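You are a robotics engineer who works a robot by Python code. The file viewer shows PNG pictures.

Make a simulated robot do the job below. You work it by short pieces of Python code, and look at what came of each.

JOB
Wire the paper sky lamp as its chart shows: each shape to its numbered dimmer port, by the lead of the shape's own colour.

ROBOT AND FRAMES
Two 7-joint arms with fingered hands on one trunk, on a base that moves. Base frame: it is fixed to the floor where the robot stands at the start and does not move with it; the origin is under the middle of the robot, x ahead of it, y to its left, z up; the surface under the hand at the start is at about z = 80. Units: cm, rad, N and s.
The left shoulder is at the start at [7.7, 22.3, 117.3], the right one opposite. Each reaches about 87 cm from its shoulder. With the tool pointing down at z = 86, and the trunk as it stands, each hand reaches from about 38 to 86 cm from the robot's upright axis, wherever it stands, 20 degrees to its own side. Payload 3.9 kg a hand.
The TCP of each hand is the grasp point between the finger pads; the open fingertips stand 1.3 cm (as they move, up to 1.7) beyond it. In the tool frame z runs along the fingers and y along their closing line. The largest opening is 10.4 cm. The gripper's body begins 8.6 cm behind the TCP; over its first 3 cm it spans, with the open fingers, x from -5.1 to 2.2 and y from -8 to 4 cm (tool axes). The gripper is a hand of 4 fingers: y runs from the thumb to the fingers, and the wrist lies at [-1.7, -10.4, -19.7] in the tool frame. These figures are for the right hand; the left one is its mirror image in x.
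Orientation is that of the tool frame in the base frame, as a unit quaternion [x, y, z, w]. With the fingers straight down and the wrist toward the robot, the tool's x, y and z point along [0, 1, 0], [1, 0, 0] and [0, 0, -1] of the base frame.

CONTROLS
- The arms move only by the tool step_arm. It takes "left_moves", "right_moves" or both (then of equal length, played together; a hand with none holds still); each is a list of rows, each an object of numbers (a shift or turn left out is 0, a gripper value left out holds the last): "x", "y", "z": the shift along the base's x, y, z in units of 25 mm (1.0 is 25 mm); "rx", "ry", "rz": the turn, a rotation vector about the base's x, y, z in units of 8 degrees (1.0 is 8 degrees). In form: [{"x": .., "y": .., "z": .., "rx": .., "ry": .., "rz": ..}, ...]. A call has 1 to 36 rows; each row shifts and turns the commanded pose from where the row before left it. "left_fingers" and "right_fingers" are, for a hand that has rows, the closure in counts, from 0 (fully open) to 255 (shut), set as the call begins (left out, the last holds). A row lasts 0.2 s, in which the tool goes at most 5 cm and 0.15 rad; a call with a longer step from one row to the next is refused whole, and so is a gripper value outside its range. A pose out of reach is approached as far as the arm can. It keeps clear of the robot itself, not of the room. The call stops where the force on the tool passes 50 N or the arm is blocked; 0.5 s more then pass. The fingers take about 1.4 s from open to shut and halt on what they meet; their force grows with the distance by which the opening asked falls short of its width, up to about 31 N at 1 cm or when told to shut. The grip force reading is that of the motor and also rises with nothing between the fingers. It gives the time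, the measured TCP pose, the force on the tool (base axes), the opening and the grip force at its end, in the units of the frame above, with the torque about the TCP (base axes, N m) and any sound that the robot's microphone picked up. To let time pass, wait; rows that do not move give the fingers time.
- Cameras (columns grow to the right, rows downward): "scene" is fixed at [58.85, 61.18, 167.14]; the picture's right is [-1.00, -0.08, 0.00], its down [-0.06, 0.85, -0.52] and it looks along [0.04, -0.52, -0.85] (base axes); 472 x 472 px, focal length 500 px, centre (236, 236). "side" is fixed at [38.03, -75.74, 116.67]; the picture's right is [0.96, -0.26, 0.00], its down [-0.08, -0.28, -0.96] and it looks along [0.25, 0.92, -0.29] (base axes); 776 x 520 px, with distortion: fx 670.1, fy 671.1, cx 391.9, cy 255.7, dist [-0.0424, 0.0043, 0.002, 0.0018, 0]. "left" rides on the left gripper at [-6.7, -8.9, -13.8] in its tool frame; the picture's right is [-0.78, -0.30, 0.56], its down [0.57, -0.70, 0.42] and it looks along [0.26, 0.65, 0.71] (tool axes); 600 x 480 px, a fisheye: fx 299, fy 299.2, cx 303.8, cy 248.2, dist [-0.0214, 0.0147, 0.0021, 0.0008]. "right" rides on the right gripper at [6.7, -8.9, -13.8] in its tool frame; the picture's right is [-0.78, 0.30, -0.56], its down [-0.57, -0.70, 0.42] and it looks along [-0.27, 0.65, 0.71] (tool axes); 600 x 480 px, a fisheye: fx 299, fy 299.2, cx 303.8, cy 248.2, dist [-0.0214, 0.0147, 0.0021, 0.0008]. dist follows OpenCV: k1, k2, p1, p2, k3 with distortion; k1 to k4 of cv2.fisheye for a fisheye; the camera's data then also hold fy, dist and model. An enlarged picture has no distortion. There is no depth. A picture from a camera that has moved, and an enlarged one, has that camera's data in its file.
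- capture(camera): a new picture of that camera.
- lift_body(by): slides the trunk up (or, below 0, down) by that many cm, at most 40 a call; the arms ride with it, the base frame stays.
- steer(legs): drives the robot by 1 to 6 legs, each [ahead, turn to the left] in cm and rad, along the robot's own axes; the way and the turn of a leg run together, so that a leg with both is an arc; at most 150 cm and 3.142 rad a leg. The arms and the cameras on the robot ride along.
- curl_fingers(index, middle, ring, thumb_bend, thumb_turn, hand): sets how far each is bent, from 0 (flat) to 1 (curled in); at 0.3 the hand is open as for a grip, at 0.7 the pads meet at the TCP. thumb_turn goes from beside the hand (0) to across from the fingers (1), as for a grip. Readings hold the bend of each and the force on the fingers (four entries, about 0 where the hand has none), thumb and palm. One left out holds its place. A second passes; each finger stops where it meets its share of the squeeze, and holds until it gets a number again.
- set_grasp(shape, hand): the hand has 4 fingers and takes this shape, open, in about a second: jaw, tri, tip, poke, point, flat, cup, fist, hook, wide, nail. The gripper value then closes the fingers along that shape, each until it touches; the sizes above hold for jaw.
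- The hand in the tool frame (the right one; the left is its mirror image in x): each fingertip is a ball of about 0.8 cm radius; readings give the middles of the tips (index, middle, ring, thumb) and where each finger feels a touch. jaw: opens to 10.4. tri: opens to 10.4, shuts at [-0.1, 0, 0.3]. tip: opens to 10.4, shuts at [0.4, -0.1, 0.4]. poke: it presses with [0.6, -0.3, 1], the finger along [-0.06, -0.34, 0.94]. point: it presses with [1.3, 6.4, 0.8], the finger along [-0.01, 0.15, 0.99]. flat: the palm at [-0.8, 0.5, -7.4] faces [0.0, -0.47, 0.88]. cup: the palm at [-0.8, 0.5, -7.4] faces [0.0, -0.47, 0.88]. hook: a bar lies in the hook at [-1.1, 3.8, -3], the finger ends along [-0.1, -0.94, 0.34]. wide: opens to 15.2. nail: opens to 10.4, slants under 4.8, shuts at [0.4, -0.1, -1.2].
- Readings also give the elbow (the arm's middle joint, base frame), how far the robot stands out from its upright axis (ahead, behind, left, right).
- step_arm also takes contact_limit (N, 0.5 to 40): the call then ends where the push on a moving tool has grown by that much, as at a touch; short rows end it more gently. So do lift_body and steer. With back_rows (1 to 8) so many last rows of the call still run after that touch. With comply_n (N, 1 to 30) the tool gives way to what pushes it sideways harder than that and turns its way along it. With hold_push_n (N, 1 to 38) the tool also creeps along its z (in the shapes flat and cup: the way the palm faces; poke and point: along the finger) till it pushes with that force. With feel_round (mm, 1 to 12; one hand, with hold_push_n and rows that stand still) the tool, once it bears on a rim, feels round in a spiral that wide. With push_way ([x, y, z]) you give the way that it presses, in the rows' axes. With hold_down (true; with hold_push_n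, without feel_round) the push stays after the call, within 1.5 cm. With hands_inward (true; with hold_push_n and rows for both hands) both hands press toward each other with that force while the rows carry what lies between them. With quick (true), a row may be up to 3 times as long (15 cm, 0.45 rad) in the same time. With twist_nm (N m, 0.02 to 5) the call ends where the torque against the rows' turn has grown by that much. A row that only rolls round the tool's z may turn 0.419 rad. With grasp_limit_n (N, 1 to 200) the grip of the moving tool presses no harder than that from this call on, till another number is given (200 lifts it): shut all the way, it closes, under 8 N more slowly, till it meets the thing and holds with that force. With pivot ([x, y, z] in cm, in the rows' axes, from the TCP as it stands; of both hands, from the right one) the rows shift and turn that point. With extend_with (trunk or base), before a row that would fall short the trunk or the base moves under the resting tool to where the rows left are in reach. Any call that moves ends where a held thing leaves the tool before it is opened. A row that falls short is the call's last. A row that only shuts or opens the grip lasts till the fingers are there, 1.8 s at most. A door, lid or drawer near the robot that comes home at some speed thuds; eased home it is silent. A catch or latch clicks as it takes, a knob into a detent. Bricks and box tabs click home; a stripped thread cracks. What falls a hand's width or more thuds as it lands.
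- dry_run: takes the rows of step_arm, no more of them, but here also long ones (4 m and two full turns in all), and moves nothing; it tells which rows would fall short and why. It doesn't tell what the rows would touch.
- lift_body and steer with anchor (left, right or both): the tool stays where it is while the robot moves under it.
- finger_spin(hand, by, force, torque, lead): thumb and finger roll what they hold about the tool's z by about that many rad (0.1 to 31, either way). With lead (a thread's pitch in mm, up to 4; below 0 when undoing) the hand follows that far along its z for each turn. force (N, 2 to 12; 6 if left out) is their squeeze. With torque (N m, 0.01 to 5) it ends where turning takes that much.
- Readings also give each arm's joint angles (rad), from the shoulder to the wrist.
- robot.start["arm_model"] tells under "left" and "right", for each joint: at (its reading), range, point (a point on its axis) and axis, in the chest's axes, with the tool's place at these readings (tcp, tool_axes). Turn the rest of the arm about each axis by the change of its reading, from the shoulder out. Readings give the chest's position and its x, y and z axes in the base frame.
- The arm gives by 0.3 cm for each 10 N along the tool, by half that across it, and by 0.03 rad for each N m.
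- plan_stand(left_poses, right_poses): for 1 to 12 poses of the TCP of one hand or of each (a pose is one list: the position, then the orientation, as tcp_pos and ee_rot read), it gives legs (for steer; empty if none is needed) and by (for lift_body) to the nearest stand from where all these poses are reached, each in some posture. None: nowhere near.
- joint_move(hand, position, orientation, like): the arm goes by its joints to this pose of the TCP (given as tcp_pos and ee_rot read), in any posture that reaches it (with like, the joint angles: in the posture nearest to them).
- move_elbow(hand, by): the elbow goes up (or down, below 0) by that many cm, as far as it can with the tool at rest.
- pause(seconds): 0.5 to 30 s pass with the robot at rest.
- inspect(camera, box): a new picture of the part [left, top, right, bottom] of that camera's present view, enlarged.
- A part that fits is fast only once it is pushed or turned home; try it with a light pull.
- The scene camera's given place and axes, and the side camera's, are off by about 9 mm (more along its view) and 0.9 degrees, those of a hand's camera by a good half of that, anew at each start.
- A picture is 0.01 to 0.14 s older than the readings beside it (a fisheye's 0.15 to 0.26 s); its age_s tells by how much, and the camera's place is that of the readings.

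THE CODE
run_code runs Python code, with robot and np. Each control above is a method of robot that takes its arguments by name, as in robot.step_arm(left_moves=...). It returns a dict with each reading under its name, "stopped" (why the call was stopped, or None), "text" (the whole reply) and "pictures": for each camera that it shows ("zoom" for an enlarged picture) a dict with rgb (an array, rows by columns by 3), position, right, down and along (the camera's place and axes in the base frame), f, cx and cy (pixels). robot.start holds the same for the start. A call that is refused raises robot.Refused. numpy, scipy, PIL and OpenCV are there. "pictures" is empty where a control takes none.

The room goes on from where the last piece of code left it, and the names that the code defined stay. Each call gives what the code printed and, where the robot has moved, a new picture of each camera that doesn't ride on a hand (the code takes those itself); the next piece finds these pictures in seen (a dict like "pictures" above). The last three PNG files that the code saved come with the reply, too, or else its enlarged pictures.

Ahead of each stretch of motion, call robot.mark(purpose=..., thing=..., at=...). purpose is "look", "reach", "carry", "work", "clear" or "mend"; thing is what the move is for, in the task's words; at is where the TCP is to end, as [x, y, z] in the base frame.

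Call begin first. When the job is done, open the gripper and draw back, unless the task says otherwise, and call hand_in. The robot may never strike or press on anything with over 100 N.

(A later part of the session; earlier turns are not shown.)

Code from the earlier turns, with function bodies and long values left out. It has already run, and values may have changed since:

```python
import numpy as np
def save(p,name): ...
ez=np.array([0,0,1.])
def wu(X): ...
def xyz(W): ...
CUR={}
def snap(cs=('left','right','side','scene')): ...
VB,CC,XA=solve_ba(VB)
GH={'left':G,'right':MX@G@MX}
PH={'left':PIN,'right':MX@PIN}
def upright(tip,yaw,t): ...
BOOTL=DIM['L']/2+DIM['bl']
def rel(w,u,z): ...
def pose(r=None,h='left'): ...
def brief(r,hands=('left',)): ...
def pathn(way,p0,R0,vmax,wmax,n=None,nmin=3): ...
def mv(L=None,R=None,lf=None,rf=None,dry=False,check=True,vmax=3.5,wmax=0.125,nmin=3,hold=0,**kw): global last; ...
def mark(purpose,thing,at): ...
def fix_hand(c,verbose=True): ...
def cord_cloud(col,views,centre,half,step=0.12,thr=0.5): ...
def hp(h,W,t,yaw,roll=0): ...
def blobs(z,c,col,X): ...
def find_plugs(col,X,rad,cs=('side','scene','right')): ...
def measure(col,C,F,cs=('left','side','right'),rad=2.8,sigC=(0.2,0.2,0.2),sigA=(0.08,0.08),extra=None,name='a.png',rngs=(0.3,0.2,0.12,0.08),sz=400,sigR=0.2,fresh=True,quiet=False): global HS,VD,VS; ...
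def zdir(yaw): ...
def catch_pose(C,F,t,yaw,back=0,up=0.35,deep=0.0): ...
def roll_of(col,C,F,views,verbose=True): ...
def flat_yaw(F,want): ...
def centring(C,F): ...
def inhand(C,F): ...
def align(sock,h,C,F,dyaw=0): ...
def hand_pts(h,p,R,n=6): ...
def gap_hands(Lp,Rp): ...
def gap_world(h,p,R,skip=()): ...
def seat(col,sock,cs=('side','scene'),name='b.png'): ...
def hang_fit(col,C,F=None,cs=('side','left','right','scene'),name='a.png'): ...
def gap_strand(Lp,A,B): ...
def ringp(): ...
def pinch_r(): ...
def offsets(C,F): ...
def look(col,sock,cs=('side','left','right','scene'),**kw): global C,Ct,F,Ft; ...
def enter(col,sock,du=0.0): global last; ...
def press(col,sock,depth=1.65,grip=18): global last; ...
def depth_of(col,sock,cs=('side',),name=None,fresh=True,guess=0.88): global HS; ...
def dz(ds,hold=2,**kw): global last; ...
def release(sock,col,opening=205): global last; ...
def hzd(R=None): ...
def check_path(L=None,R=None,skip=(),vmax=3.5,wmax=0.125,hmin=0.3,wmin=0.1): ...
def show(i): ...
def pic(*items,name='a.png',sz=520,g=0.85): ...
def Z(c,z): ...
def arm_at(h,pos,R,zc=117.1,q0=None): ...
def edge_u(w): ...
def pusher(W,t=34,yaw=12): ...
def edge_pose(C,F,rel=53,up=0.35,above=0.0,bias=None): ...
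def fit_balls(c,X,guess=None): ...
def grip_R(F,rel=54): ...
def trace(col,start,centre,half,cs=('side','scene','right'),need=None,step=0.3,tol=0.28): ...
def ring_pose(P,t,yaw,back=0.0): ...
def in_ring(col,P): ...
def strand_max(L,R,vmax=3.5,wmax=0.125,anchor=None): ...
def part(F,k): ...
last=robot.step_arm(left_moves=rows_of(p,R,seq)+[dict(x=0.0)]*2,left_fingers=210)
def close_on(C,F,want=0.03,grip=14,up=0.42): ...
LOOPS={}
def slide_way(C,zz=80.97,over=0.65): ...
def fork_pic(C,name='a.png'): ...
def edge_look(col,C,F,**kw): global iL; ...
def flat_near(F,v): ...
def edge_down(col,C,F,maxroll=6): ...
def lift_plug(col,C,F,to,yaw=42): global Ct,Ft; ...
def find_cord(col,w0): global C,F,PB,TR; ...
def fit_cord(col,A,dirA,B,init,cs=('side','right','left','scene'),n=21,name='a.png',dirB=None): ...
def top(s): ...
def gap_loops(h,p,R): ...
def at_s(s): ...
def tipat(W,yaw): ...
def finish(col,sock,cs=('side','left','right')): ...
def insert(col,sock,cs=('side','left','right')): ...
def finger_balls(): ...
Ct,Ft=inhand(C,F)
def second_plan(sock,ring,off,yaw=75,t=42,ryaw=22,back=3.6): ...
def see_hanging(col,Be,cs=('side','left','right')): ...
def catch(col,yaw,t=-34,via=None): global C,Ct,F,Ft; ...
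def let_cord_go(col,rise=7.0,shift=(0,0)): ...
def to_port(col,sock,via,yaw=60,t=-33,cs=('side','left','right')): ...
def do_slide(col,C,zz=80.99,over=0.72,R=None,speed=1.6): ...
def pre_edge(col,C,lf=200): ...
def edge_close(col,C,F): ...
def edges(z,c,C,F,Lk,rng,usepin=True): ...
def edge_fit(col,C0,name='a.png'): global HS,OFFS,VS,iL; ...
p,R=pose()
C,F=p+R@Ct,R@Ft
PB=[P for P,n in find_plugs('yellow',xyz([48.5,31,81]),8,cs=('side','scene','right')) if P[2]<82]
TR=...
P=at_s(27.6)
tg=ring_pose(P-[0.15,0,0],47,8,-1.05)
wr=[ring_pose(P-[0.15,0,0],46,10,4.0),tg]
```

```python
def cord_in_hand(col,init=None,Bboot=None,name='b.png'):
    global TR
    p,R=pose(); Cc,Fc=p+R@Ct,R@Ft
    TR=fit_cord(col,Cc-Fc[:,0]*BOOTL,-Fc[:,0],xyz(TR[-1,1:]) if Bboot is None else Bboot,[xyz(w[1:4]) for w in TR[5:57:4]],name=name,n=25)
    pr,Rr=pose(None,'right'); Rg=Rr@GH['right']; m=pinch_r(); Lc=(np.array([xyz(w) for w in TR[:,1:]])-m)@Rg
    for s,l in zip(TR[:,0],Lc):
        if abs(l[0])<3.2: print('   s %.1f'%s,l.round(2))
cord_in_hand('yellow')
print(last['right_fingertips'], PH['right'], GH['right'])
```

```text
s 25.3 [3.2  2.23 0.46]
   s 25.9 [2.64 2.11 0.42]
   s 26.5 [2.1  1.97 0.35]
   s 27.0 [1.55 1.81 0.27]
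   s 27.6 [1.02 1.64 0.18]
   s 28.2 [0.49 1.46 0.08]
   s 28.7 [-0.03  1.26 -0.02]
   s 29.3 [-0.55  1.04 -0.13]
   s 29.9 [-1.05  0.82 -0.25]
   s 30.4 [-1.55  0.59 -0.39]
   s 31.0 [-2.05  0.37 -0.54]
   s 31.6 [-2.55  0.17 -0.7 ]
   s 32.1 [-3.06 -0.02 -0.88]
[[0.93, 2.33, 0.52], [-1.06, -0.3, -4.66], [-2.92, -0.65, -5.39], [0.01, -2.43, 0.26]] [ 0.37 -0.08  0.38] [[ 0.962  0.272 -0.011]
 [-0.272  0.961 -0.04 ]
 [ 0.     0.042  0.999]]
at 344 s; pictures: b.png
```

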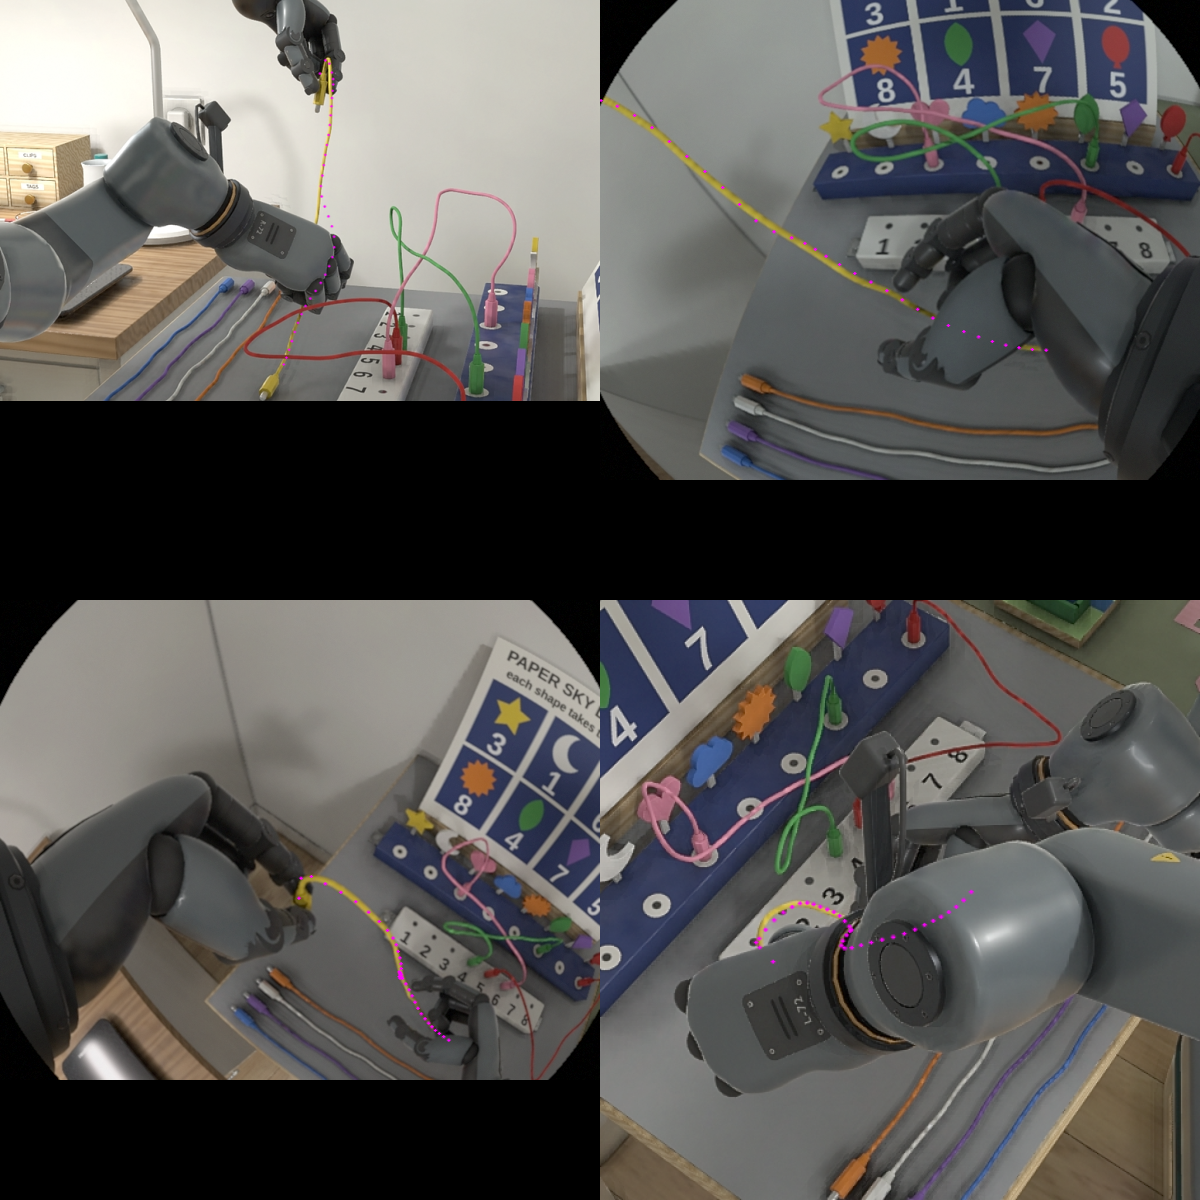

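```python
def cord_in_hand(col,TR0,cs=('side','right'),name='b.png'):
    p,R=pose(); Cc,Fc=p+R@Ct,R@Ft
    T=fit_cord(col,Cc-Fc[:,0]*BOOTL,-Fc[:,0],xyz(TR0[-1,1:]),[xyz(w[1:4]) for w in TR0[5:57:4]],name=name,n=21,cs=cs)
    pr,Rr=pose(None,'right'); Rg=Rr@GH['right']; m=pinch_r(); Lc=(np.array([xyz(w) for w in T[:,1:]])-m)@Rg
    for s,l,w in zip(T[:,0],Lc,T[:,1:]):
        if abs(l[0])<1.6: print('   s %.1f'%s,l.round(2),w.round(2))
    return T
TRa=np.array([[0,46.1,60.2,106.2],[2.1,46.6,59.1,107.7],[4.1,46.9,57.2,107.7],[6,47.2,55.8,106.4],[8,47.6,54.8,104.8],[10,48,53.8,103.1],[12,48.1,52.8,101.3],[13.9,48.1,51.9,99.6],[15.9,48.1,51.1,97.8],[18,48.2,50.3,95.9],[20,48.2,49.4,94.2],[22,48,48.3,92.5],[23.9,48.1,47.3,90.8],[25.9,48.3,46.2,89.1],[27.9,48.2,45,87.5],[29.9,48.2,43.8,85.9],[32,48.1,42.3,84.6],[34,48.1,40.5,83.5],[36,48,38.7,82.7],[38.1,48.1,36.8,81.9],[40.1,48.1,34.9,81.3]])
TRa=np.stack([np.interp(np.linspace(0,20,61),np.arange(21),TRa[:,k]) for k in range(4)],1)
T2=cord_in_hand('yellow',TRa)
print(fix_hand('right'),fix_hand('left'))
```

```text
s 25.0 [ 1.29  0.45 -1.35] [48.54 46.82 88.23]
   s 25.6 [ 0.65  0.44 -1.16] [48.57 46.52 87.63]
   s 26.3 [ 0.    0.42 -1.  ] [48.59 46.2  87.05]
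   s 26.9 [-0.65  0.38 -0.87] [48.6  45.85 86.49]
   s 27.6 [-1.29  0.29 -0.79] [48.56 45.46 85.96]
right fix 7 [ 0.229 -0.113 -0.078] [ 0.14 -0.19  0.02] cost 1.5
left fix 8 [0.184 0.116 0.222] [-0.12 -0.02  0.09] cost 1.6
7 8
at 344 s; pictures: b.png
```

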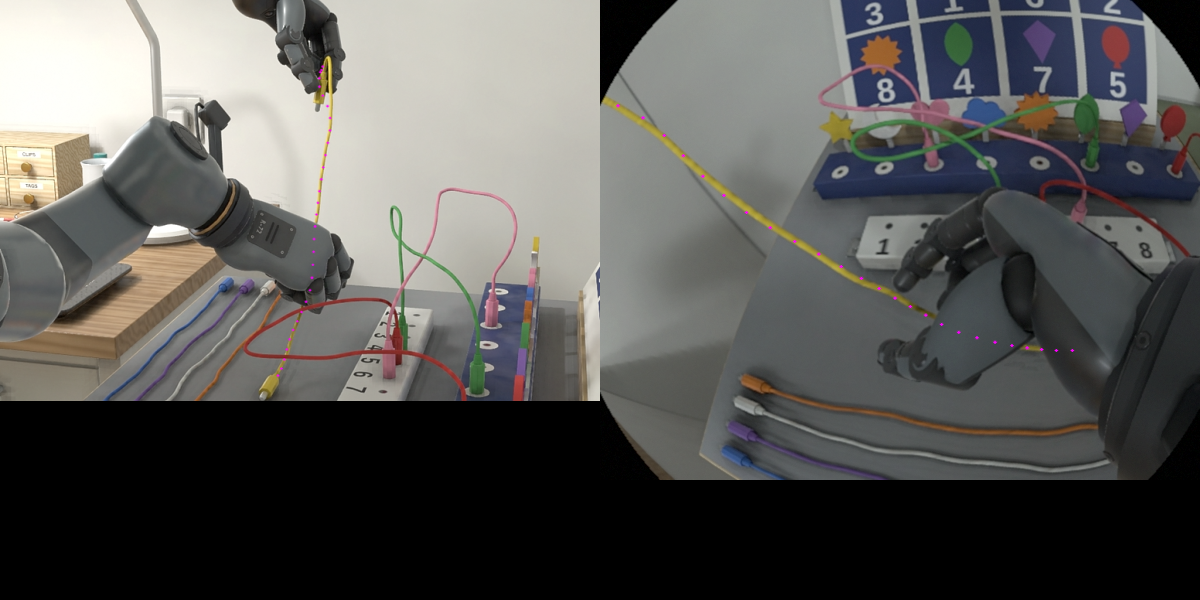

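```python
pr,Rr=pose(None,'right'); Rg=Rr@GH['right']
mv(R=[(pr+0.6*Rg[:,2]+0.3*Rg[:,1],Rr)],rf=255,grasp_limit_n=3.0,nmin=2,hold=1,check=False)
print(last['right_fingertips'])
in_ring('yellow',P)
```

```text
t 345.2 stopped None
   R [48.23 46.71 86.04] F [-0.3 -0.2  0.3] w 0.4 grip 0.2 ff [0.0, 0.0, 0.0, 0.0, 0.1, 0.0] touch None q [ 0.46  0.09 -1.11  1.4  -0.34 -1.04  2.37] elb [ 38.  -2. 100.]
[[0.73, 0.62, 0.41], [-1.06, -0.3, -4.66], [-2.92, -0.65, -5.39], [-0.07, -1.31, 0.3]]
   x -4: views 2.0  y 1.40 z 1.36 (+-1.9)
   x -3: views 2.3  y 0.95 z 0.80 (+-0.1)
   x -2: views 3.0  y 0.55 z -0.37 (+-0.2)
   x -1: views 2.2  y 1.88 z 1.01 (+-0.1)
   x 0: views 2.0  y 0.92 z -0.35 (+-1.5)
   x 1: views 2.0  y 0.98 z -0.50 (+-1.4)
   x 2: views 2.0  y 0.94 z -0.75 (+-1.3)
   x 3: views 2.0  y 0.84 z -1.06 (+-1.1)
   x 4: views 2.0  y 0.92 z -1.19 (+-1.0)
at 345 s; pictures: scene, side, a.png
```

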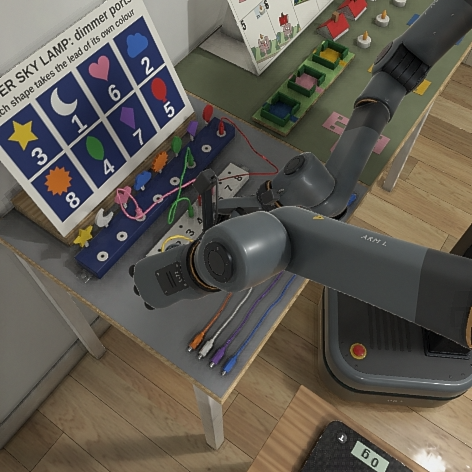

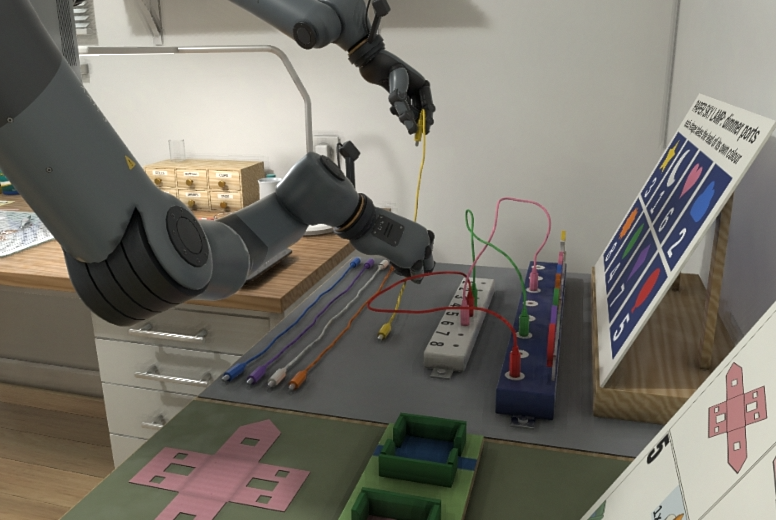

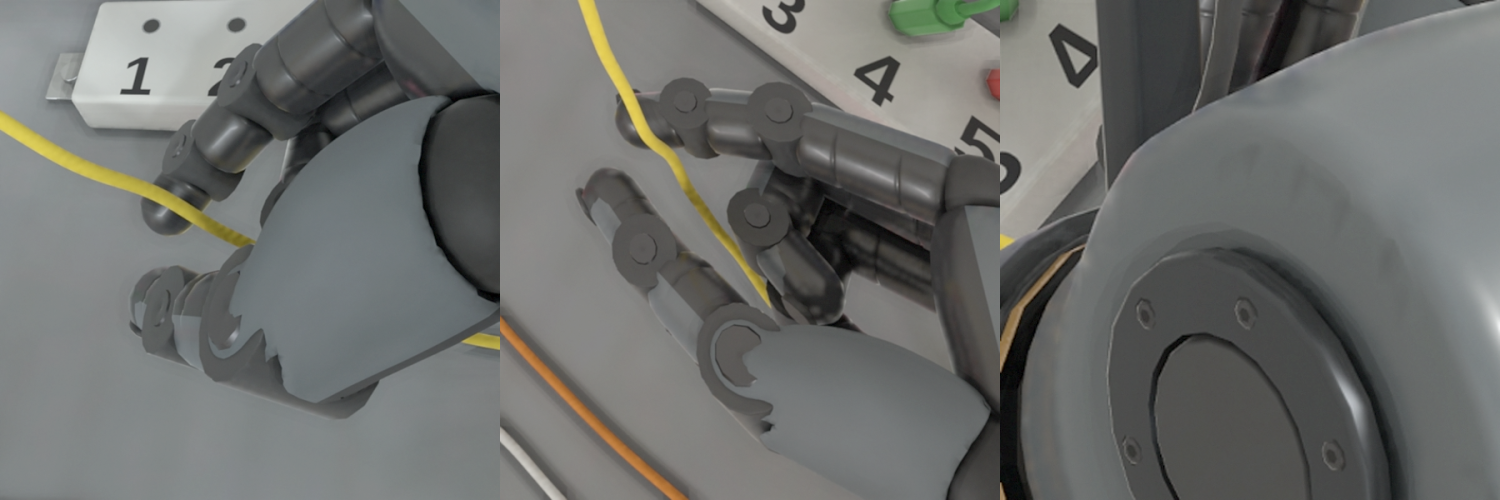

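```python
snap(); pic(('right',pinch_r(),4),('left',pinch_r(),4),sz=450)
print('L1',wu(XA['L1']))
for y in (35,45,55,65,75):
    g=upright(XA['L1']-[0,0,0.92],y,-35); print(y,gap_loops('left',*g),gap_world('left',*g)[:2],np.round(arm_at('left',*g,126.1)[:2],2))
g=upright(XA['L1']-[0,0,0.92],50,-35)
for ring in ([66,57.6,109.8],[65,58.5,109.5],[64,56,109],[63,54,108.5],[62,56,108.5]):
    for t,y in ((42,22),(50,15),(50,30),(58,25)):
        Rp=hp('right',ring,t,y); a=arm_at('right',*Rp,126.1)
        print(ring,t,y,np.round(a[:2],2),gap_hands(g,Rp),gap_world('right',*Rp)[0],round(np.linalg.norm(xyz(ring)-top('L1')),1))
```

```text
L1 [66.553 58.728 83.012]
35 [(4.6, 'pink', 'thumb1', 23), (9.2, 'green', 'wrist', 14), (20.4, 'red', 'thumb1', 0)] [(0.52, 'shapes', 'index2'), (0.97, 'lamp', 'index3')] [0.71 4.  ]
45 [(3.6, 'pink', 'thumb1', 23), (7.6, 'green', 'wrist', 14), (19.8, 'red', 'thumb1', 0)] [(0.97, 'lamp', 'index3'), (1.0, 'shapes', 'index2')] [0.88 4.  ]
55 [(2.7, 'pink', 'thumb1', 23), (6.0, 'green', 'wrist', 14), (19.3, 'red', 'thumb1', 0)] [(0.97, 'lamp', 'index3'), (1.46, 'shapes', 'index3')] [0.94 4.  ]
65 [(1.9, 'pink', 'thumb1', 23), (4.5, 'green', 'wrist', 15), (18.6, 'red', 'wrist', 2)] [(0.97, 'lamp', 'index3'), (1.67, 'shapes', 'index3')] [0.87 7.  ]
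75 [(0.9, 'pink', 'flange', 22), (3.3, 'green', 'wrist', 15), (17.0, 'red', 'wrist', 2)] [(0.97, 'lamp', 'index3'), (1.9, 'shapes', 'index3')] [0.7 7. ]
[66, 57.6, 109.8] 42 22 [0.48 2.  ] (4.9, 'cam', 'thumb3') (15.01, 'chart', 'ring1') 23.4
[66, 57.6, 109.8] 50 15 [0.47 2.  ] (5.0, 'cam', 'thumb3') (15.1, 'chart', 'index1') 23.4
[66, 57.6, 109.8] 50 30 [0.56 2.  ] (4.9, 'cam', 'thumb3') (14.1, 'chart', 'ring1') 23.4
[66, 57.6, 109.8] 58 25 [0.56 2.  ] (4.9, 'cam', 'thumb3') (14.18, 'chart', 'ring1') 23.4
[65, 58.5, 109.5] 42 22 [0.46 2.  ] (4.9, 'cam', 'thumb3') (15.8, 'chart', 'ring1') 23.1
[65, 58.5, 109.5] 50 15 [0.45 2.  ] (4.5, 'cam', 'ring2') (15.88, 'chart', 'index1') 23.1
[65, 58.5, 109.5] 50 30 [0.53 2.  ] (4.8, 'cam', 'thumb3') (14.88, 'chart', 'ring1') 23.1
[65, 58.5, 109.5] 58 25 [0.53 2.  ] (4.1, 'cam', 'ring2') (14.97, 'chart', 'ring1') 23.1
[64, 56, 109] 42 22 [0.53 2.  ] (3.5, 'cam', 'thumb3') (16.51, 'chart', 'ring1') 22.9
[64, 56, 109] 50 15 [0.5 2. ] (3.5, 'cam', 'thumb3') (16.59, 'chart', 'index1') 22.9
[64, 56, 109] 50 30 [0.6 2. ] (3.4, 'cam', 'thumb3') (15.59, 'chart', 'ring1') 22.9
[64, 56, 109] 58 25 [0.59 2.  ] (3.5, 'cam', 'thumb3') (15.68, 'chart', 'ring1') 22.9
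[63, 54, 108.5] 42 22 [0.57 2.  ] (3.0, 'cam', 'thumb3') (17.21, 'chart', 'ring1') 22.9
[63, 54, 108.5] 50 15 [0.53 2.  ] (3.0, 'cam', 'thumb3') (17.29, 'chart', 'index1') 22.9
[63, 54, 108.5] 50 30 [0.65 2.  ] (3.0, 'cam', 'thumb3') (16.29, 'chart', 'ring1') 22.9
[63, 54, 108.5] 58 25 [0.62 2.  ] (3.0, 'cam', 'thumb3') (16.38, 'chart', 'ring1') 22.9
[62, 56, 108.5] 42 22 [0.52 2.  ] (3.4, 'cam', 'thumb3') (18.12, 'chart', 'ring1') 22.7
[62, 56, 108.5] 50 15 [0.49 2.  ] (3.4, 'cam', 'index3') (18.15, 'shapes', 'ring1') 22.7
[62, 56, 108.5] 50 30 [0.59 2.  ] (3.3, 'cam', 'thumb3') (17.2, 'chart', 'ring1') 22.7
[62, 56, 108.5] 58 25 [0.57 2.  ] (2.8, 'cam', 'ring1') (17.18, 'shapes', 'ring1') 22.7
at 345 s; pictures: a.png
```

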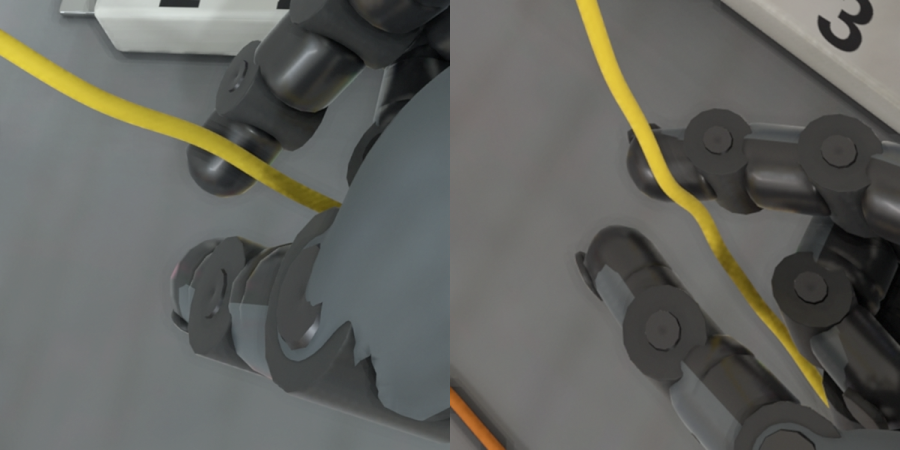

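```python
last=robot.step_arm(right_moves=[dict(x=0.0)]*2); brief(last,('right',)); print(last['right_fingertips'])
snap(); pic(('right',pinch_r(),4),('left',pinch_r(),4),sz=450)
```

```text
t 346.1 stopped None
   R [48.24 46.7  86.03] F [ 0.1  0.2 -0. ] w 0.0 grip 2.9 ff [0.0, 0.1, 0.0, 0.0, 0.0, 0.0] touch None q [ 0.46  0.09 -1.11  1.4  -0.34 -1.04  2.37] elb [ 38.  -2. 100.]
[[0.69, 0.32, 0.41], [-1.1, -0.34, -4.83], [-3.08, -0.73, -5.7], [0.06, -0.82, 0.34]]
at 346 s; pictures: scene, side, a.png
```

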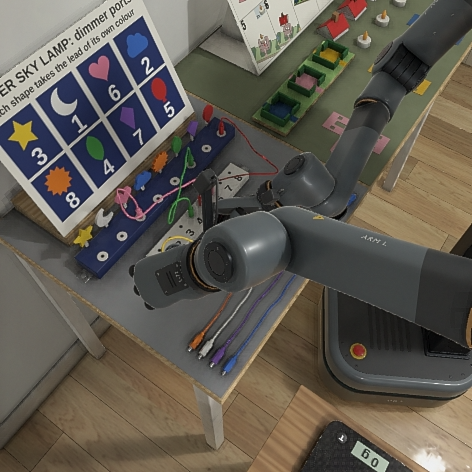

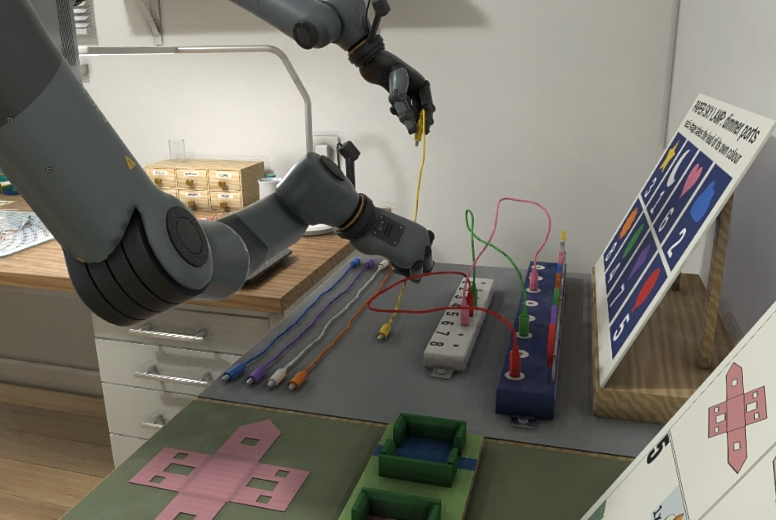

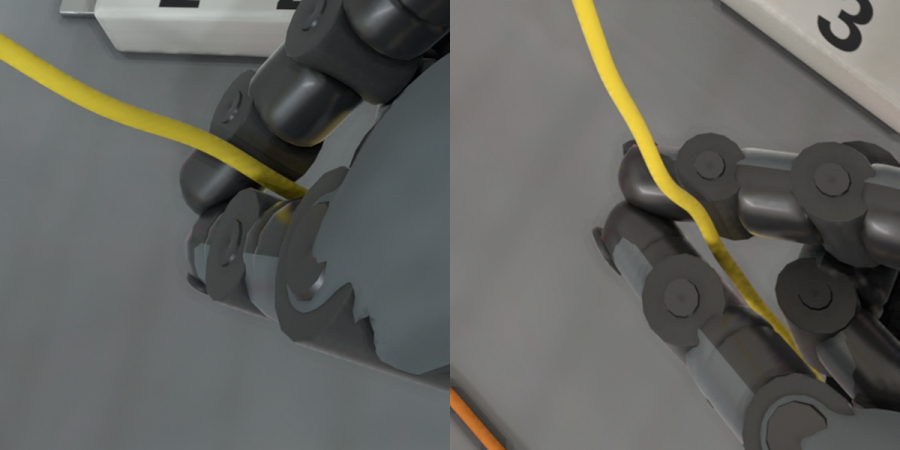

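```python
def eval_way(L,R,hang=14.9,anchor=None,verbose=True,vmax=3.5,wmax=0.125,every=2):
    W={h:w for h,w in (('left',L),('right',R)) if w is not None}
    n=max(pathn(w,*pose(None,h),vmax,wmax,None,3) for h,w in W.items())
    S={h:(pathn(W[h],*pose(None,h),vmax,wmax,n) if h in W else [pose(None,h)]*n) for h in ('left','right')}
    out=[]
    for i,(a,b) in enumerate(zip(S['left'],S['right'])):
        boot=a[0]+a[1]@(Ct-Ft[:,0]*BOOTL) if anchor is None else top(anchor); ring=b[0]+b[1]@PH['right']
        A,ra,na=hand_pts('left',*a); out_=b[1]@GH['right']@np.array([-2.6,0,0]); ex=ring+out_*[1,1,0]
        Bl=ex+xyz([0.4,0,0])-np.linspace(3,hang+1.7,12)[:,None]*ez
        gB=(np.linalg.norm(A[:,None]-Bl[None],axis=2)-ra[:,None]-0.5); iB=gB.min(1).argmin()
        St=boot+[0,0,1.5]+np.linspace(0.2,1,12)[:,None]*(ring-boot-[0,0,1.5]); gS=(np.linalg.norm(A[:,None]-St[None],axis=2)-ra[:,None]); iS=gS.min(1).argmin()
        gL=min((round(float(np.linalg.norm(wu(Bl)[:,None]-Lp[None,:,1:4],axis=2).min()-0.7),1),k) for k,Lp in LOOPS.items())
        out.append((np.linalg.norm(boot-ring),gap_hands(a,b)[0],gB.min(),gS.min(),gL[0],gap_loops('left',*a)[0][0],gap_loops('right',*b)[0][0]))
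        if verbose and (i%every==0 or i==n-1): print(i,wu(boot).round(1),wu(ring).round(1),'strand %.1f hands %.1f | B-L %.1f %s | strand-L %.1f %s | B-loop'%(out[-1][0],out[-1][1],gB.min(),na[iB],gS.min(),na[iS]),gL,'| L',gap_loops('left',*a)[0][:3],'R',out[-1][6])
    return np.array(out)
wl=[tipat([46.2,60.3,101.4],43)+(3,),tipat([46.8,61,100],46)+(3,),tipat([49,62,95.5],52)+(3,),tipat([53,62,92],57)+(3,),tipat([57.5,61,90.5],57)+(3,)]
wr=[hp('right',[48.6,42.5,95],46,10)+(3,),hp('right',[49.2,41,105],44,16)+(3,),hp('right',[51.5,45.5,114],42,20)+(3,),hp('right',[55,53,117.5],44,24)+(3,),hp('right',[58.5,59,117.3],46,26)+(3,)]
o=eval_way(wl,wr,every=1); print(mv(L=wl,R=wr,dry=True))
```

```text
0 [ 46.1  60.1 106. ] [48.2 46.8 87. ] strand 23.4 hands 15.6 | B-L 24.0 thumb3 | strand-L 1.6 thumb3 | B-loop (10.0, 'green') | L (17.2, 'green', 'index3') R 5.3
1 [ 46.1  60.2 105.9] [48.3 45.7 89.1] strand 22.4 hands 16.3 | B-L 23.0 thumb3 | strand-L 1.6 thumb3 | B-loop (9.3, 'green') | L (17.1, 'green', 'index3') R 4.6
2 [ 46.1  60.2 105.8] [48.4 44.1 92.1] strand 21.3 hands 17.6 | B-L 21.8 thumb3 | strand-L 1.8 thumb3 | B-loop (8.6, 'green') | L (17.1, 'green', 'index3') R 5.1
3 [ 46.2  60.3 105.6] [48.6 42.8 95.2] strand 20.6 hands 17.5 | B-L 21.0 thumb3 | strand-L 2.1 thumb3 | B-loop (8.4, 'green') | L (17.0, 'green', 'index3') R 6.4
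4 [ 46.4  60.5 105.2] [48.8 42.1 98.4] strand 19.8 hands 17.0 | B-L 20.1 thumb3 | strand-L 2.4 thumb3 | B-loop (8.2, 'red') | L (16.8, 'green', 'thumb3') R 8.2
5 [ 46.6  60.8 104.8] [ 49.   41.6 101.8] strand 19.6 hands 16.9 | B-L 19.6 thumb3 | strand-L 2.8 thumb3 | B-loop (7.6, 'red') | L (16.5, 'green', 'thumb3') R 10.2
6 [ 46.9  61.  104.1] [ 49.3  41.5 105. ] strand 19.7 hands 17.0 | B-L 19.4 thumb3 | strand-L 3.1 thumb2 | B-loop (7.3, 'red') | L (16.1, 'green', 'thumb3') R 12.4
7 [ 47.5  61.3 102.8] [ 49.9  42.6 108.1] strand 19.6 hands 16.3 | B-L 18.6 thumb3 | strand-L 3.1 thumb2 | B-loop (7.1, 'green') | L (15.2, 'green', 'thumb3') R 14.4
8 [ 48.3  61.7 101.3] [ 50.7  44.1 111.1] strand 20.3 hands 13.0 | B-L 16.7 cam | strand-L 3.1 thumb1 | B-loop (5.9, 'green') | L (14.3, 'green', 'thumb3') R 16.6
9 [49.1 61.9 99.9] [ 51.5  45.8 113.7] strand 21.3 hands 10.3 | B-L 13.6 cam | strand-L 2.9 thumb1 | B-loop (5.2, 'green') | L (13.5, 'green', 'thumb3') R 18.6
10 [50.3 62.  98.7] [ 52.6  48.1 115.2] strand 21.8 hands 7.8 | B-L 10.8 cam | strand-L 2.8 thumb1 | B-loop (4.5, 'green') | L (12.5, 'green', 'thumb3') R 20.0
11 [51.7 62.  97.5] [ 53.8  50.5 116.4] strand 22.2 hands 5.8 | B-L 8.2 cam | strand-L 2.7 thumb1 | B-loop (4.9, 'green') | L (11.3, 'pink', 'thumb3') R 20.9
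12 [53.  61.9 96.5] [ 54.9  52.9 117.3] strand 22.8 hands 4.6 | B-L 6.1 cam | strand-L 2.7 thumb1 | B-loop (6.2, 'green') | L (10.2, 'pink', 'thumb3') R 21.6
13 [54.5 61.7 95.8] [ 56.1  55.  117.5] strand 22.7 hands 3.9 | B-L 4.3 cam | strand-L 2.3 cam | B-loop (6.2, 'pink') | L (9.0, 'pink', 'thumb3') R 21.4
14 [56.  61.3 95.3] [ 57.3  57.1 117.5] strand 22.6 hands 3.7 | B-L 3.2 cam | strand-L 2.4 cam | B-loop (6.0, 'pink') | L (7.8, 'pink', 'thumb3') R 21.0
15 [57.1 61.1 95. ] [ 58.1  58.5 117.4] strand 22.6 hands 4.0 | B-L 2.9 cam | strand-L 2.9 thumb1 | B-loop (6.2, 'pink') | L (7.1, 'pink', 'thumb3') R 20.8
16 [57.5 61.  94.8] [ 58.4  59.  117.4] strand 22.7 hands 4.3 | B-L 2.9 cam | strand-L 2.9 thumb1 | B-loop (6.4, 'pink') | L (6.8, 'pink', 'thumb3') R 20.7
17 rows; every row is in reach

True
at 346 s; pictures: scene, side
```

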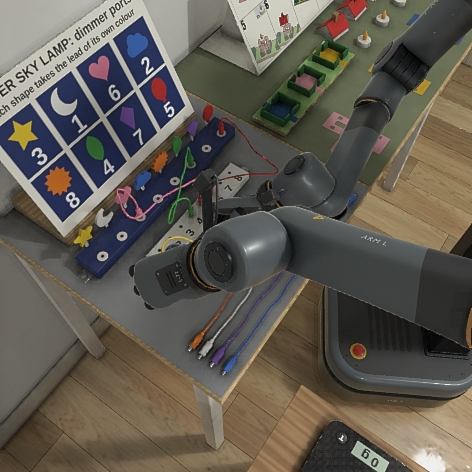

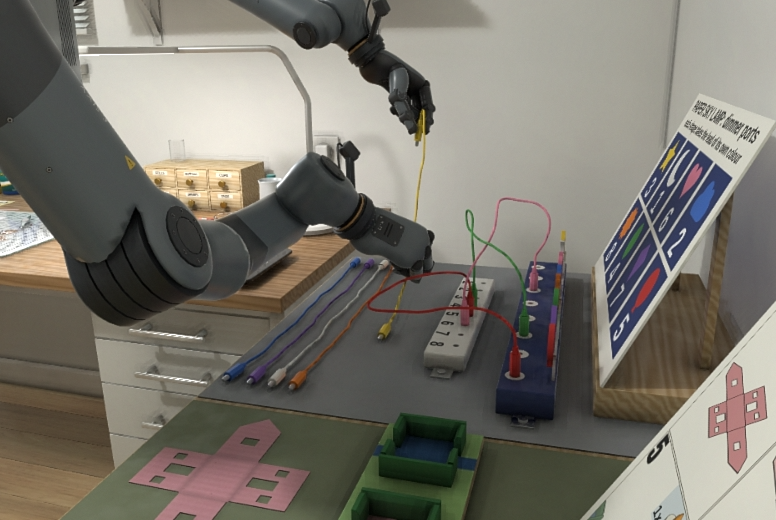

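```python
wl=[tipat([46.2,60.3,101.4],43)+(3,),tipat([46.8,61,100],46)+(3,),tipat([49,62,95.5],52)+(3,),tipat([53,62,92],57)+(3,),tipat([58.5,60.8,90.0],57)+(3.3,)]
wr=[hp('right',[48.6,42.5,95],46,10)+(3,),hp('right',[49.2,41,105],44,16)+(3,),hp('right',[51.5,45.5,114],42,20)+(3,),hp('right',[55,53,117.5],44,24)+(3,),hp('right',[59.5,58.9,116.8],46,26)+(3.3,)]
ok=check_path(L=wl,R=wr,hmin=1.0); sm=strand_max(wl,wr)
assert ok and sm<23.5
mark('carry','yellow lead',wl[-1][0])
mv(L=wl,R=wr,hold=2)
def after_carry(col):
    global C,F,Ct,Ft
    snap(); fix_hand('right',False); fix_hand('left',False); Be=pinch_r()+xyz([1.5,-2.8,-14.3])
    print('hanging',[((wu(P-pinch_r())).round(2),n) for P,n in find_plugs(col,Be,6,cs=('side','scene','right','left'))],wu(pinch_r()))
    p,R=pose(); C,F=measure(col,p+R@Ct,R@Ft,cs=('side','left','right'),sigC=(.4,.3,.3),sigA=(0.15,0.15),sigR=0.03,rngs=(0.5,0.4,0.3,0.2,0.12,0.08),name='b.png'); centring(C,F); Ct,Ft=inhand(C,F)
    X=(pinch_r()+C)/2; pic(('side',X,19),('scene',X,19),name='a.png',sz=560)
after_carry('yellow')
```

```text
gaps: hands (3.6, 'cam', 'thumb3', 31) {'left': (10.07, 'shapes', 'index3', 35), 'right': (5.14, 'table', 'ring1', 0)} of 36
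   strand [23.4 22.4 21.4 20.7 19.9 19.6 19.6 19.6 19.9 21.  21.7 22.  22.5 22.8 22.7 22.6 22.6 22.7]
t 350.2 stopped None
   L [58.07 61.22 93.02] F [0.3 0.1 1.9] w 0.77 grip 13.0 ff [12.1, 0.0, 0.0, 0.0, 12.4, 0.0] touch [[-0.61, 0.4, 0.31], None, None, [-0.17, -0.78, 0.2]] q [ 1.39  1.08 -1.9   1.56  0.88 -0.55  2.29] elb [ 15.  56. 129.]
   R [ 59.67  58.48 116.91] F [ 0.1  0.5 -2.1] w 0.0 grip 2.9 ff [0.0, 0.0, 0.0, 0.0, 0.0, 0.0] touch None q [ 1.34  0.16 -0.89  1.16  0.69 -1.09  1.81] elb [ 49.   9. 121.]
hanging [(array([  1.59,  -3.3 , -16.48]), 4), (array([ -1.97,  -0.97, -10.72]), 2), (array([-2.25, -1.64, -7.24]), 2)] [ 59.473  58.974 116.918]
Traceback (most recent call last):
  File "code163", line 12, in edges
    M,N,Q,sc=_edges0(z,c,C,F,Lk,rng,usepin)
             ~~~~~~~^^^^^^^^^^^^^^^^^^^^^^^
  File "code17", line 49, in edges
    M,N,K=sil(z,c,C,F); sc=pxcm(z,c,C); uv=proj(z,c,C+M@F.T)
          ~~~^^^^^^^^^
  File "code17", line 18, in sil
    parts=plug_parts(); polys=[]; hs=[]
  File "code17", line 9, in plug_parts
    return [np.vstack([ring(rc,h,8),ring(rc,-h,8)]),
                       ~~~~^^^^^^^^
TypeError: 'list' object is not callable
at 352 s; pictures: scene, side, 3821_zoom.png, 3822_zoom.png, 3823_zoom.png
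```

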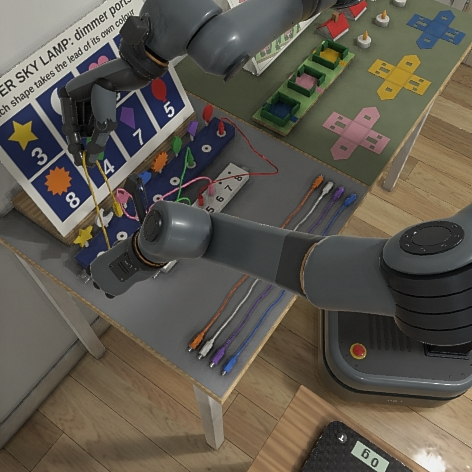

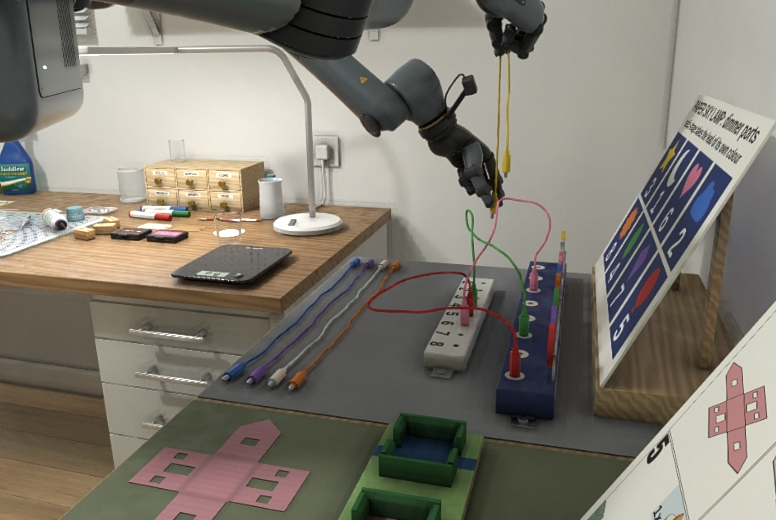

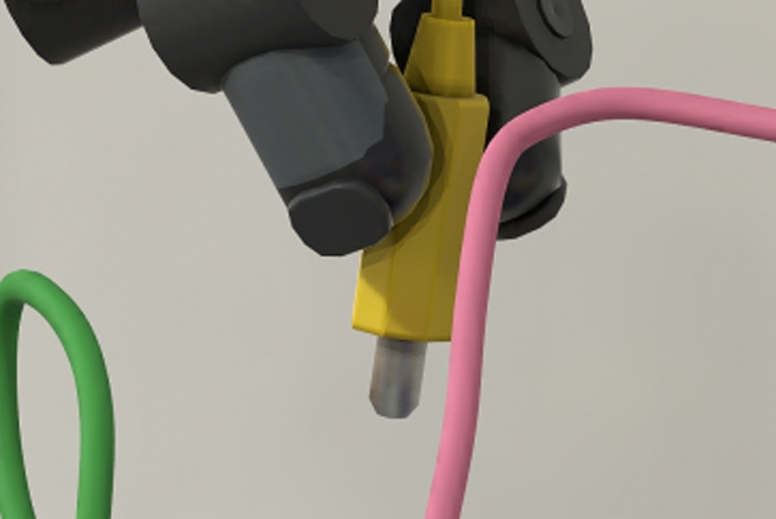

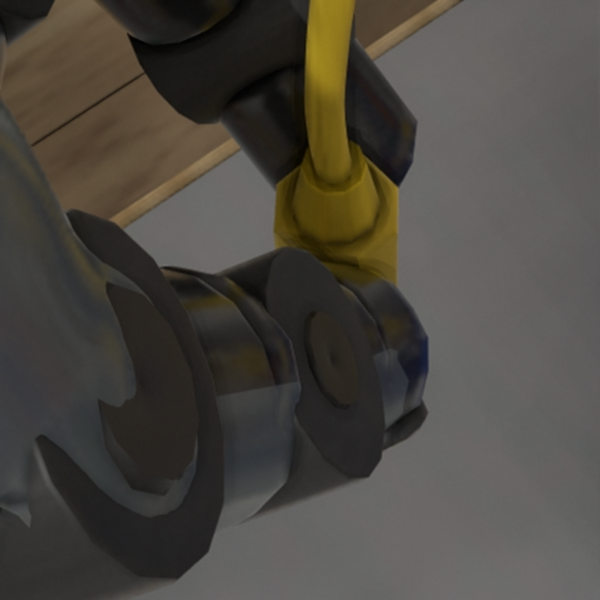

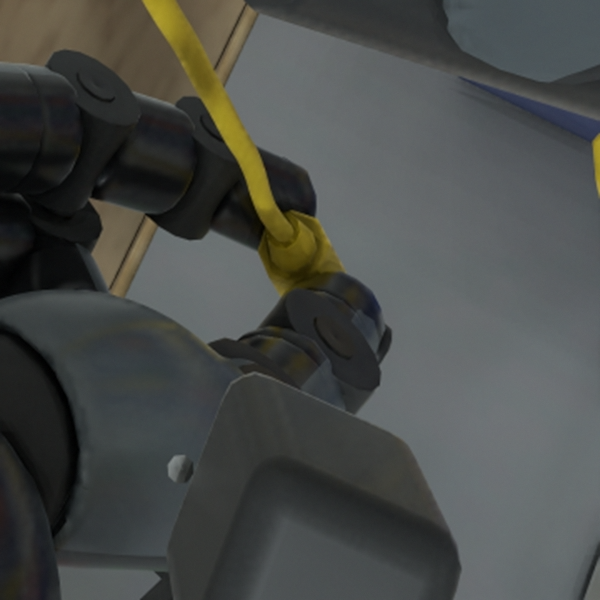

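```python
def ring(r,x,n,ph=0.5):
    t=(np.arange(n)+ph)*2*np.pi/n
    return np.c_[np.full(n,x),r*np.cos(t),r*np.sin(t)]
import types
KEEP={k:v for k,v in globals().items() if isinstance(v,types.FunctionType)}
def clobbered(): return [k for k in KEEP if not callable(globals().get(k))]
print(sorted(k for k in KEEP if len(k)<5))
def after_carry(col):
    global C,F,Ct,Ft
    snap(); fix_hand('right',False); fix_hand('left',False); Be=pinch_r()+xyz([1.5,-2.8,-14.3])
    print('hanging',[((wu(P-pinch_r())).round(2),n) for P,n in find_plugs(col,Be,6,cs=('side','scene','right','left'))],wu(pinch_r()))
    p,R=pose(); C,F=measure(col,p+R@Ct,R@Ft,cs=('side','left','right'),sigC=(.4,.3,.3),sigA=(0.15,0.15),sigR=0.03,rngs=(0.5,0.4,0.3,0.2,0.12,0.08),name='b.png'); centring(C,F); Ct,Ft=inhand(C,F)
    X=(pinch_r()+C)/2; pic(('side',X,19),('scene',X,19),name='a.png',sz=560)
after_carry('yellow'); print(np.linalg.norm(C-F[:,0]*BOOTL-pinch_r()))
```

```text
['GT', 'Z', 'add', 'at_s', 'ba', 'camR', 'cp', 'draw', 'dz', 'fk', 'flat', 'gam', 'go', 'grid', 'hp', 'hzd', 'ik', 'like', 'look', 'mark', 'mv', 'part', 'path', 'pic', 'pose', 'proj', 'pxcm', 'ray', 'ray0', 'rel', 'ring', 'rotm', 'save', 'seat', 'show', 'sil', 'snap', 'tile', 'tips', 'top', 'tri', 'wu', 'xyz', 'zdir', 'zoom']
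hanging [(array([  1.56,  -3.41, -16.52]), 4), (array([ -1.97,  -0.98, -10.73]), 2), (array([-2.24, -1.65, -7.24]), 2)] [ 59.473  58.974 116.918]
plug [58.715 60.736 92.383] axis [-0.094 -0.075 -0.993] [('side', 94, 0.011, 0.02), ('left', 33, 0.004, 0.02), ('right', 33, 0.006, 0.01)]
   plug from pinch: outward -0.03, toward index 0.01, down 0.54; skew 0.0 tilt 56.2 | bias [ 0.26 -0.21  0.02]
22.54001111462851
at 352 s; pictures: b.png, a.png
```

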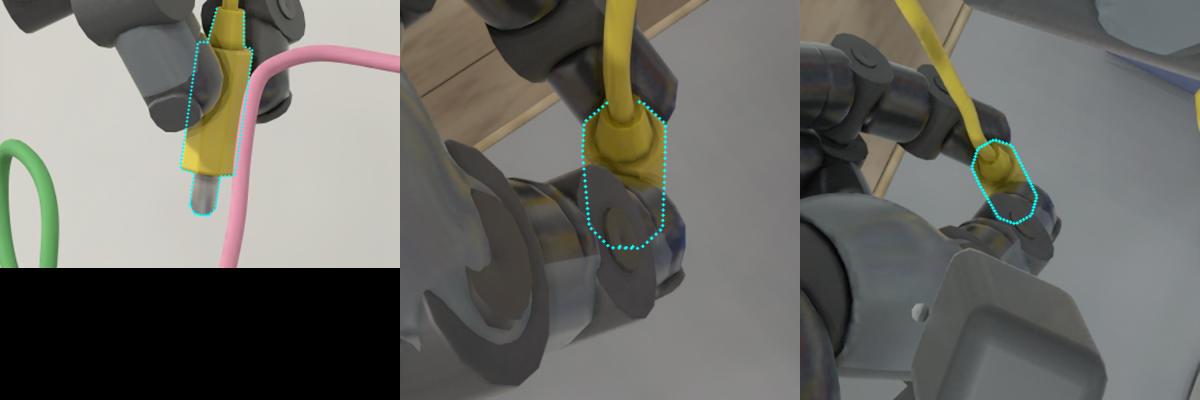

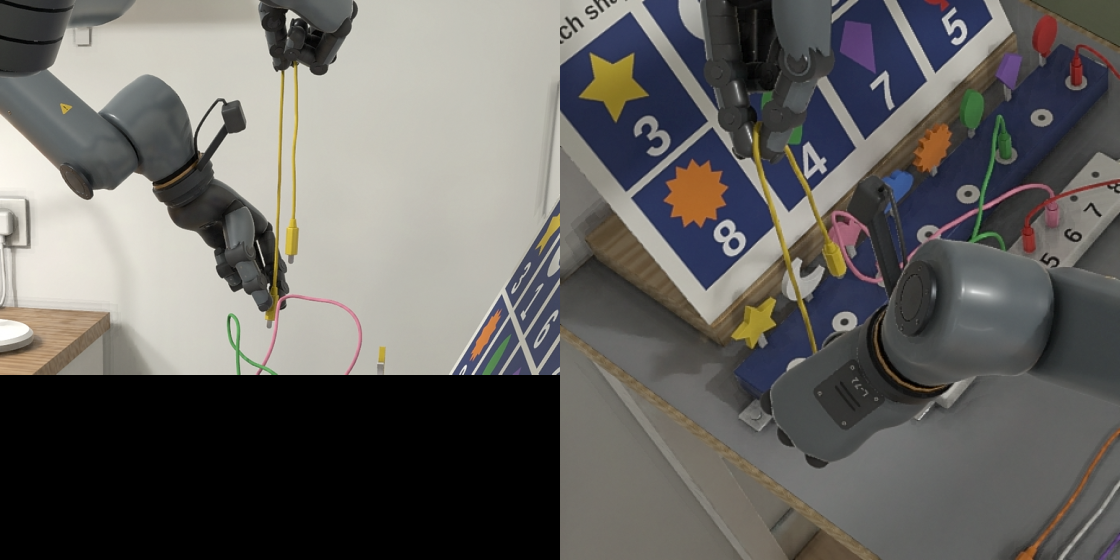

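```python
a=align('L1',0.45,C,F,dyaw=-2)
wl=[(a[0]+xyz([-3.5,0.9,3.6]),a[1],4),(a[0]+xyz([-0.3,0,1.0]),a[1],2),a+(1.2,)]
for rg in ([65.2,59.6,107.6],[65.2,60.5,107.6]):
    rg=np.array(rg)
    wr=[hp('right',rg+[-2.4,0,4.0],46,26)+(4,),hp('right',rg+[-0.2,0,1.0],46,26)+(2,),hp('right',rg,46,26)+(1.2,)]
    o=eval_way(wl,wr,hang=16.5,every=1); print(mv(L=wl,R=wr,dry=True))
print(gap_world('left',*align('L1',-0.92,C,F,dyaw=-2)))
```

```text
0 [59.2 60.8 94.3] [ 59.7  59.  116.6] strand 22.4 hands 4.3 | B-L 3.1 cam | strand-L 3.3 thumb1 | B-loop (4.3, 'pink') | L (6.2, 'pink', 'thumb3') R 19.9
1 [59.8 60.6 93.8] [ 60.2  59.1 115.7] strand 22.0 hands 4.3 | B-L 3.3 cam | strand-L 3.3 thumb1 | B-loop (3.9, 'pink') | L (6.0, 'pink', 'thumb3') R 19.1
2 [60.8 60.3 93.1] [ 60.9  59.3 114.6] strand 21.5 hands 4.5 | B-L 3.3 thumb2 | strand-L 3.4 thumb1 | B-loop (3.5, 'pink') | L (5.2, 'pink', 'thumb1') R 18.0
3 [61.7 60.  92.4] [ 61.7  59.4 113.4] strand 21.0 hands 4.7 | B-L 2.8 thumb2 | strand-L 3.4 thumb1 | B-loop (3.5, 'pink') | L (4.3, 'pink', 'thumb1') R 16.9
4 [62.7 59.7 91.7] [ 62.4  59.6 112.2] strand 20.6 hands 5.0 | B-L 2.4 thumb2 | strand-L 3.4 palmI | B-loop (3.8, 'pink') | L (3.7, 'pink', 'thumb1') R 15.8
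5 [63.9 59.4 90.7] [ 63.3  59.6 110.9] strand 20.2 hands 5.0 | B-L 1.9 thumb2 | strand-L 3.3 palmI | B-loop (4.1, 'pink') | L (3.1, 'pink', 'thumb1') R 14.6
6 [65.3 59.  89.6] [ 64.3  59.6 109.6] strand 20.1 hands 4.6 | B-L 1.4 thumb2 | strand-L 3.2 palmI | B-loop (4.5, 'pink') | L (2.6, 'pink', 'thumb1') R 13.5
7 [66.2 58.8 88.6] [ 64.9  59.7 108.5] strand 20.0 hands 4.4 | B-L 1.0 thumb2 | strand-L 3.1 palmI | B-loop (4.8, 'pink') | L (2.3, 'pink', 'thumb1') R 12.6
8 [66.5 58.7 88. ] [ 65.1  59.7 107.9] strand 20.0 hands 4.3 | B-L 1.0 thumb2 | strand-L 3.0 palmI | B-loop (4.9, 'pink') | L (2.2, 'pink', 'thumb1') R 12.1
9 [66.6 58.7 87.8] [ 65.2  59.6 107.7] strand 20.0 hands 4.3 | B-L 0.9 thumb2 | strand-L 3.0 palmI | B-loop (4.9, 'pink') | L (2.3, 'pink', 'thumb1') R 11.9
10 rows; every row is in reach

True
0 [59.2 60.8 94.3] [ 59.7  59.1 116.6] strand 22.4 hands 4.3 | B-L 3.1 cam | strand-L 3.3 thumb1 | B-loop (4.4, 'pink') | L (6.2, 'pink', 'thumb3') R 19.9
1 [59.8 60.6 93.8] [ 60.2  59.3 115.7] strand 22.0 hands 4.4 | B-L 3.4 cam | strand-L 3.3 thumb1 | B-loop (4.1, 'pink') | L (6.0, 'pink', 'thumb3') R 19.1
2 [60.8 60.3 93.1] [ 60.9  59.7 114.6] strand 21.5 hands 4.7 | B-L 3.2 thumb2 | strand-L 3.4 thumb1 | B-loop (3.9, 'pink') | L (5.2, 'pink', 'thumb1') R 18.0
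3 [61.7 60.  92.4] [ 61.7  60.  113.4] strand 21.0 hands 5.1 | B-L 2.7 thumb2 | strand-L 3.4 palmI | B-loop (4.1, 'pink') | L (4.3, 'pink', 'thumb1') R 16.9
4 [62.7 59.7 91.7] [ 62.4  60.4 112.2] strand 20.6 hands 5.3 | B-L 2.2 thumb2 | strand-L 3.3 palmI | B-loop (4.6, 'pink') | L (3.7, 'pink', 'thumb1') R 15.9
5 [63.9 59.4 90.7] [ 63.3  60.5 110.9] strand 20.3 hands 5.1 | B-L 1.8 thumb2 | strand-L 3.2 palmI | B-loop (5.0, 'pink') | L (3.1, 'pink', 'thumb1') R 14.8
6 [65.3 59.  89.6] [ 64.3  60.5 109.6] strand 20.1 hands 4.8 | B-L 1.5 thumb2 | strand-L 3.0 palmI | B-loop (5.3, 'pink') | L (2.6, 'pink', 'thumb1') R 13.7
7 [66.2 58.8 88.6] [ 64.9  60.6 108.5] strand 20.1 hands 4.6 | B-L 1.2 thumb2 | strand-L 2.9 palmI | B-loop (5.6, 'pink') | L (2.3, 'pink', 'thumb1') R 12.8
8 [66.5 58.7 88. ] [ 65.1  60.6 107.9] strand 20.1 hands 4.6 | B-L 1.2 thumb2 | strand-L 2.9 palmI | B-loop (5.7, 'pink') | L (2.2, 'pink', 'thumb1') R 12.3
9 [66.6 58.7 87.8] [ 65.1  60.6 107.7] strand 20.1 hands 4.5 | B-L 1.1 thumb2 | strand-L 2.9 palmI | B-loop (5.7, 'pink') | L (2.3, 'pink', 'thumb1') R 12.1
10 rows; every row is in reach

True
[(0.94, 'lamp', 'thumb3'), (1.83, 'shapes', 'index3'), (3.94, 'table', 'thumb3')]
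at 352 s; pictures: scene, side
```

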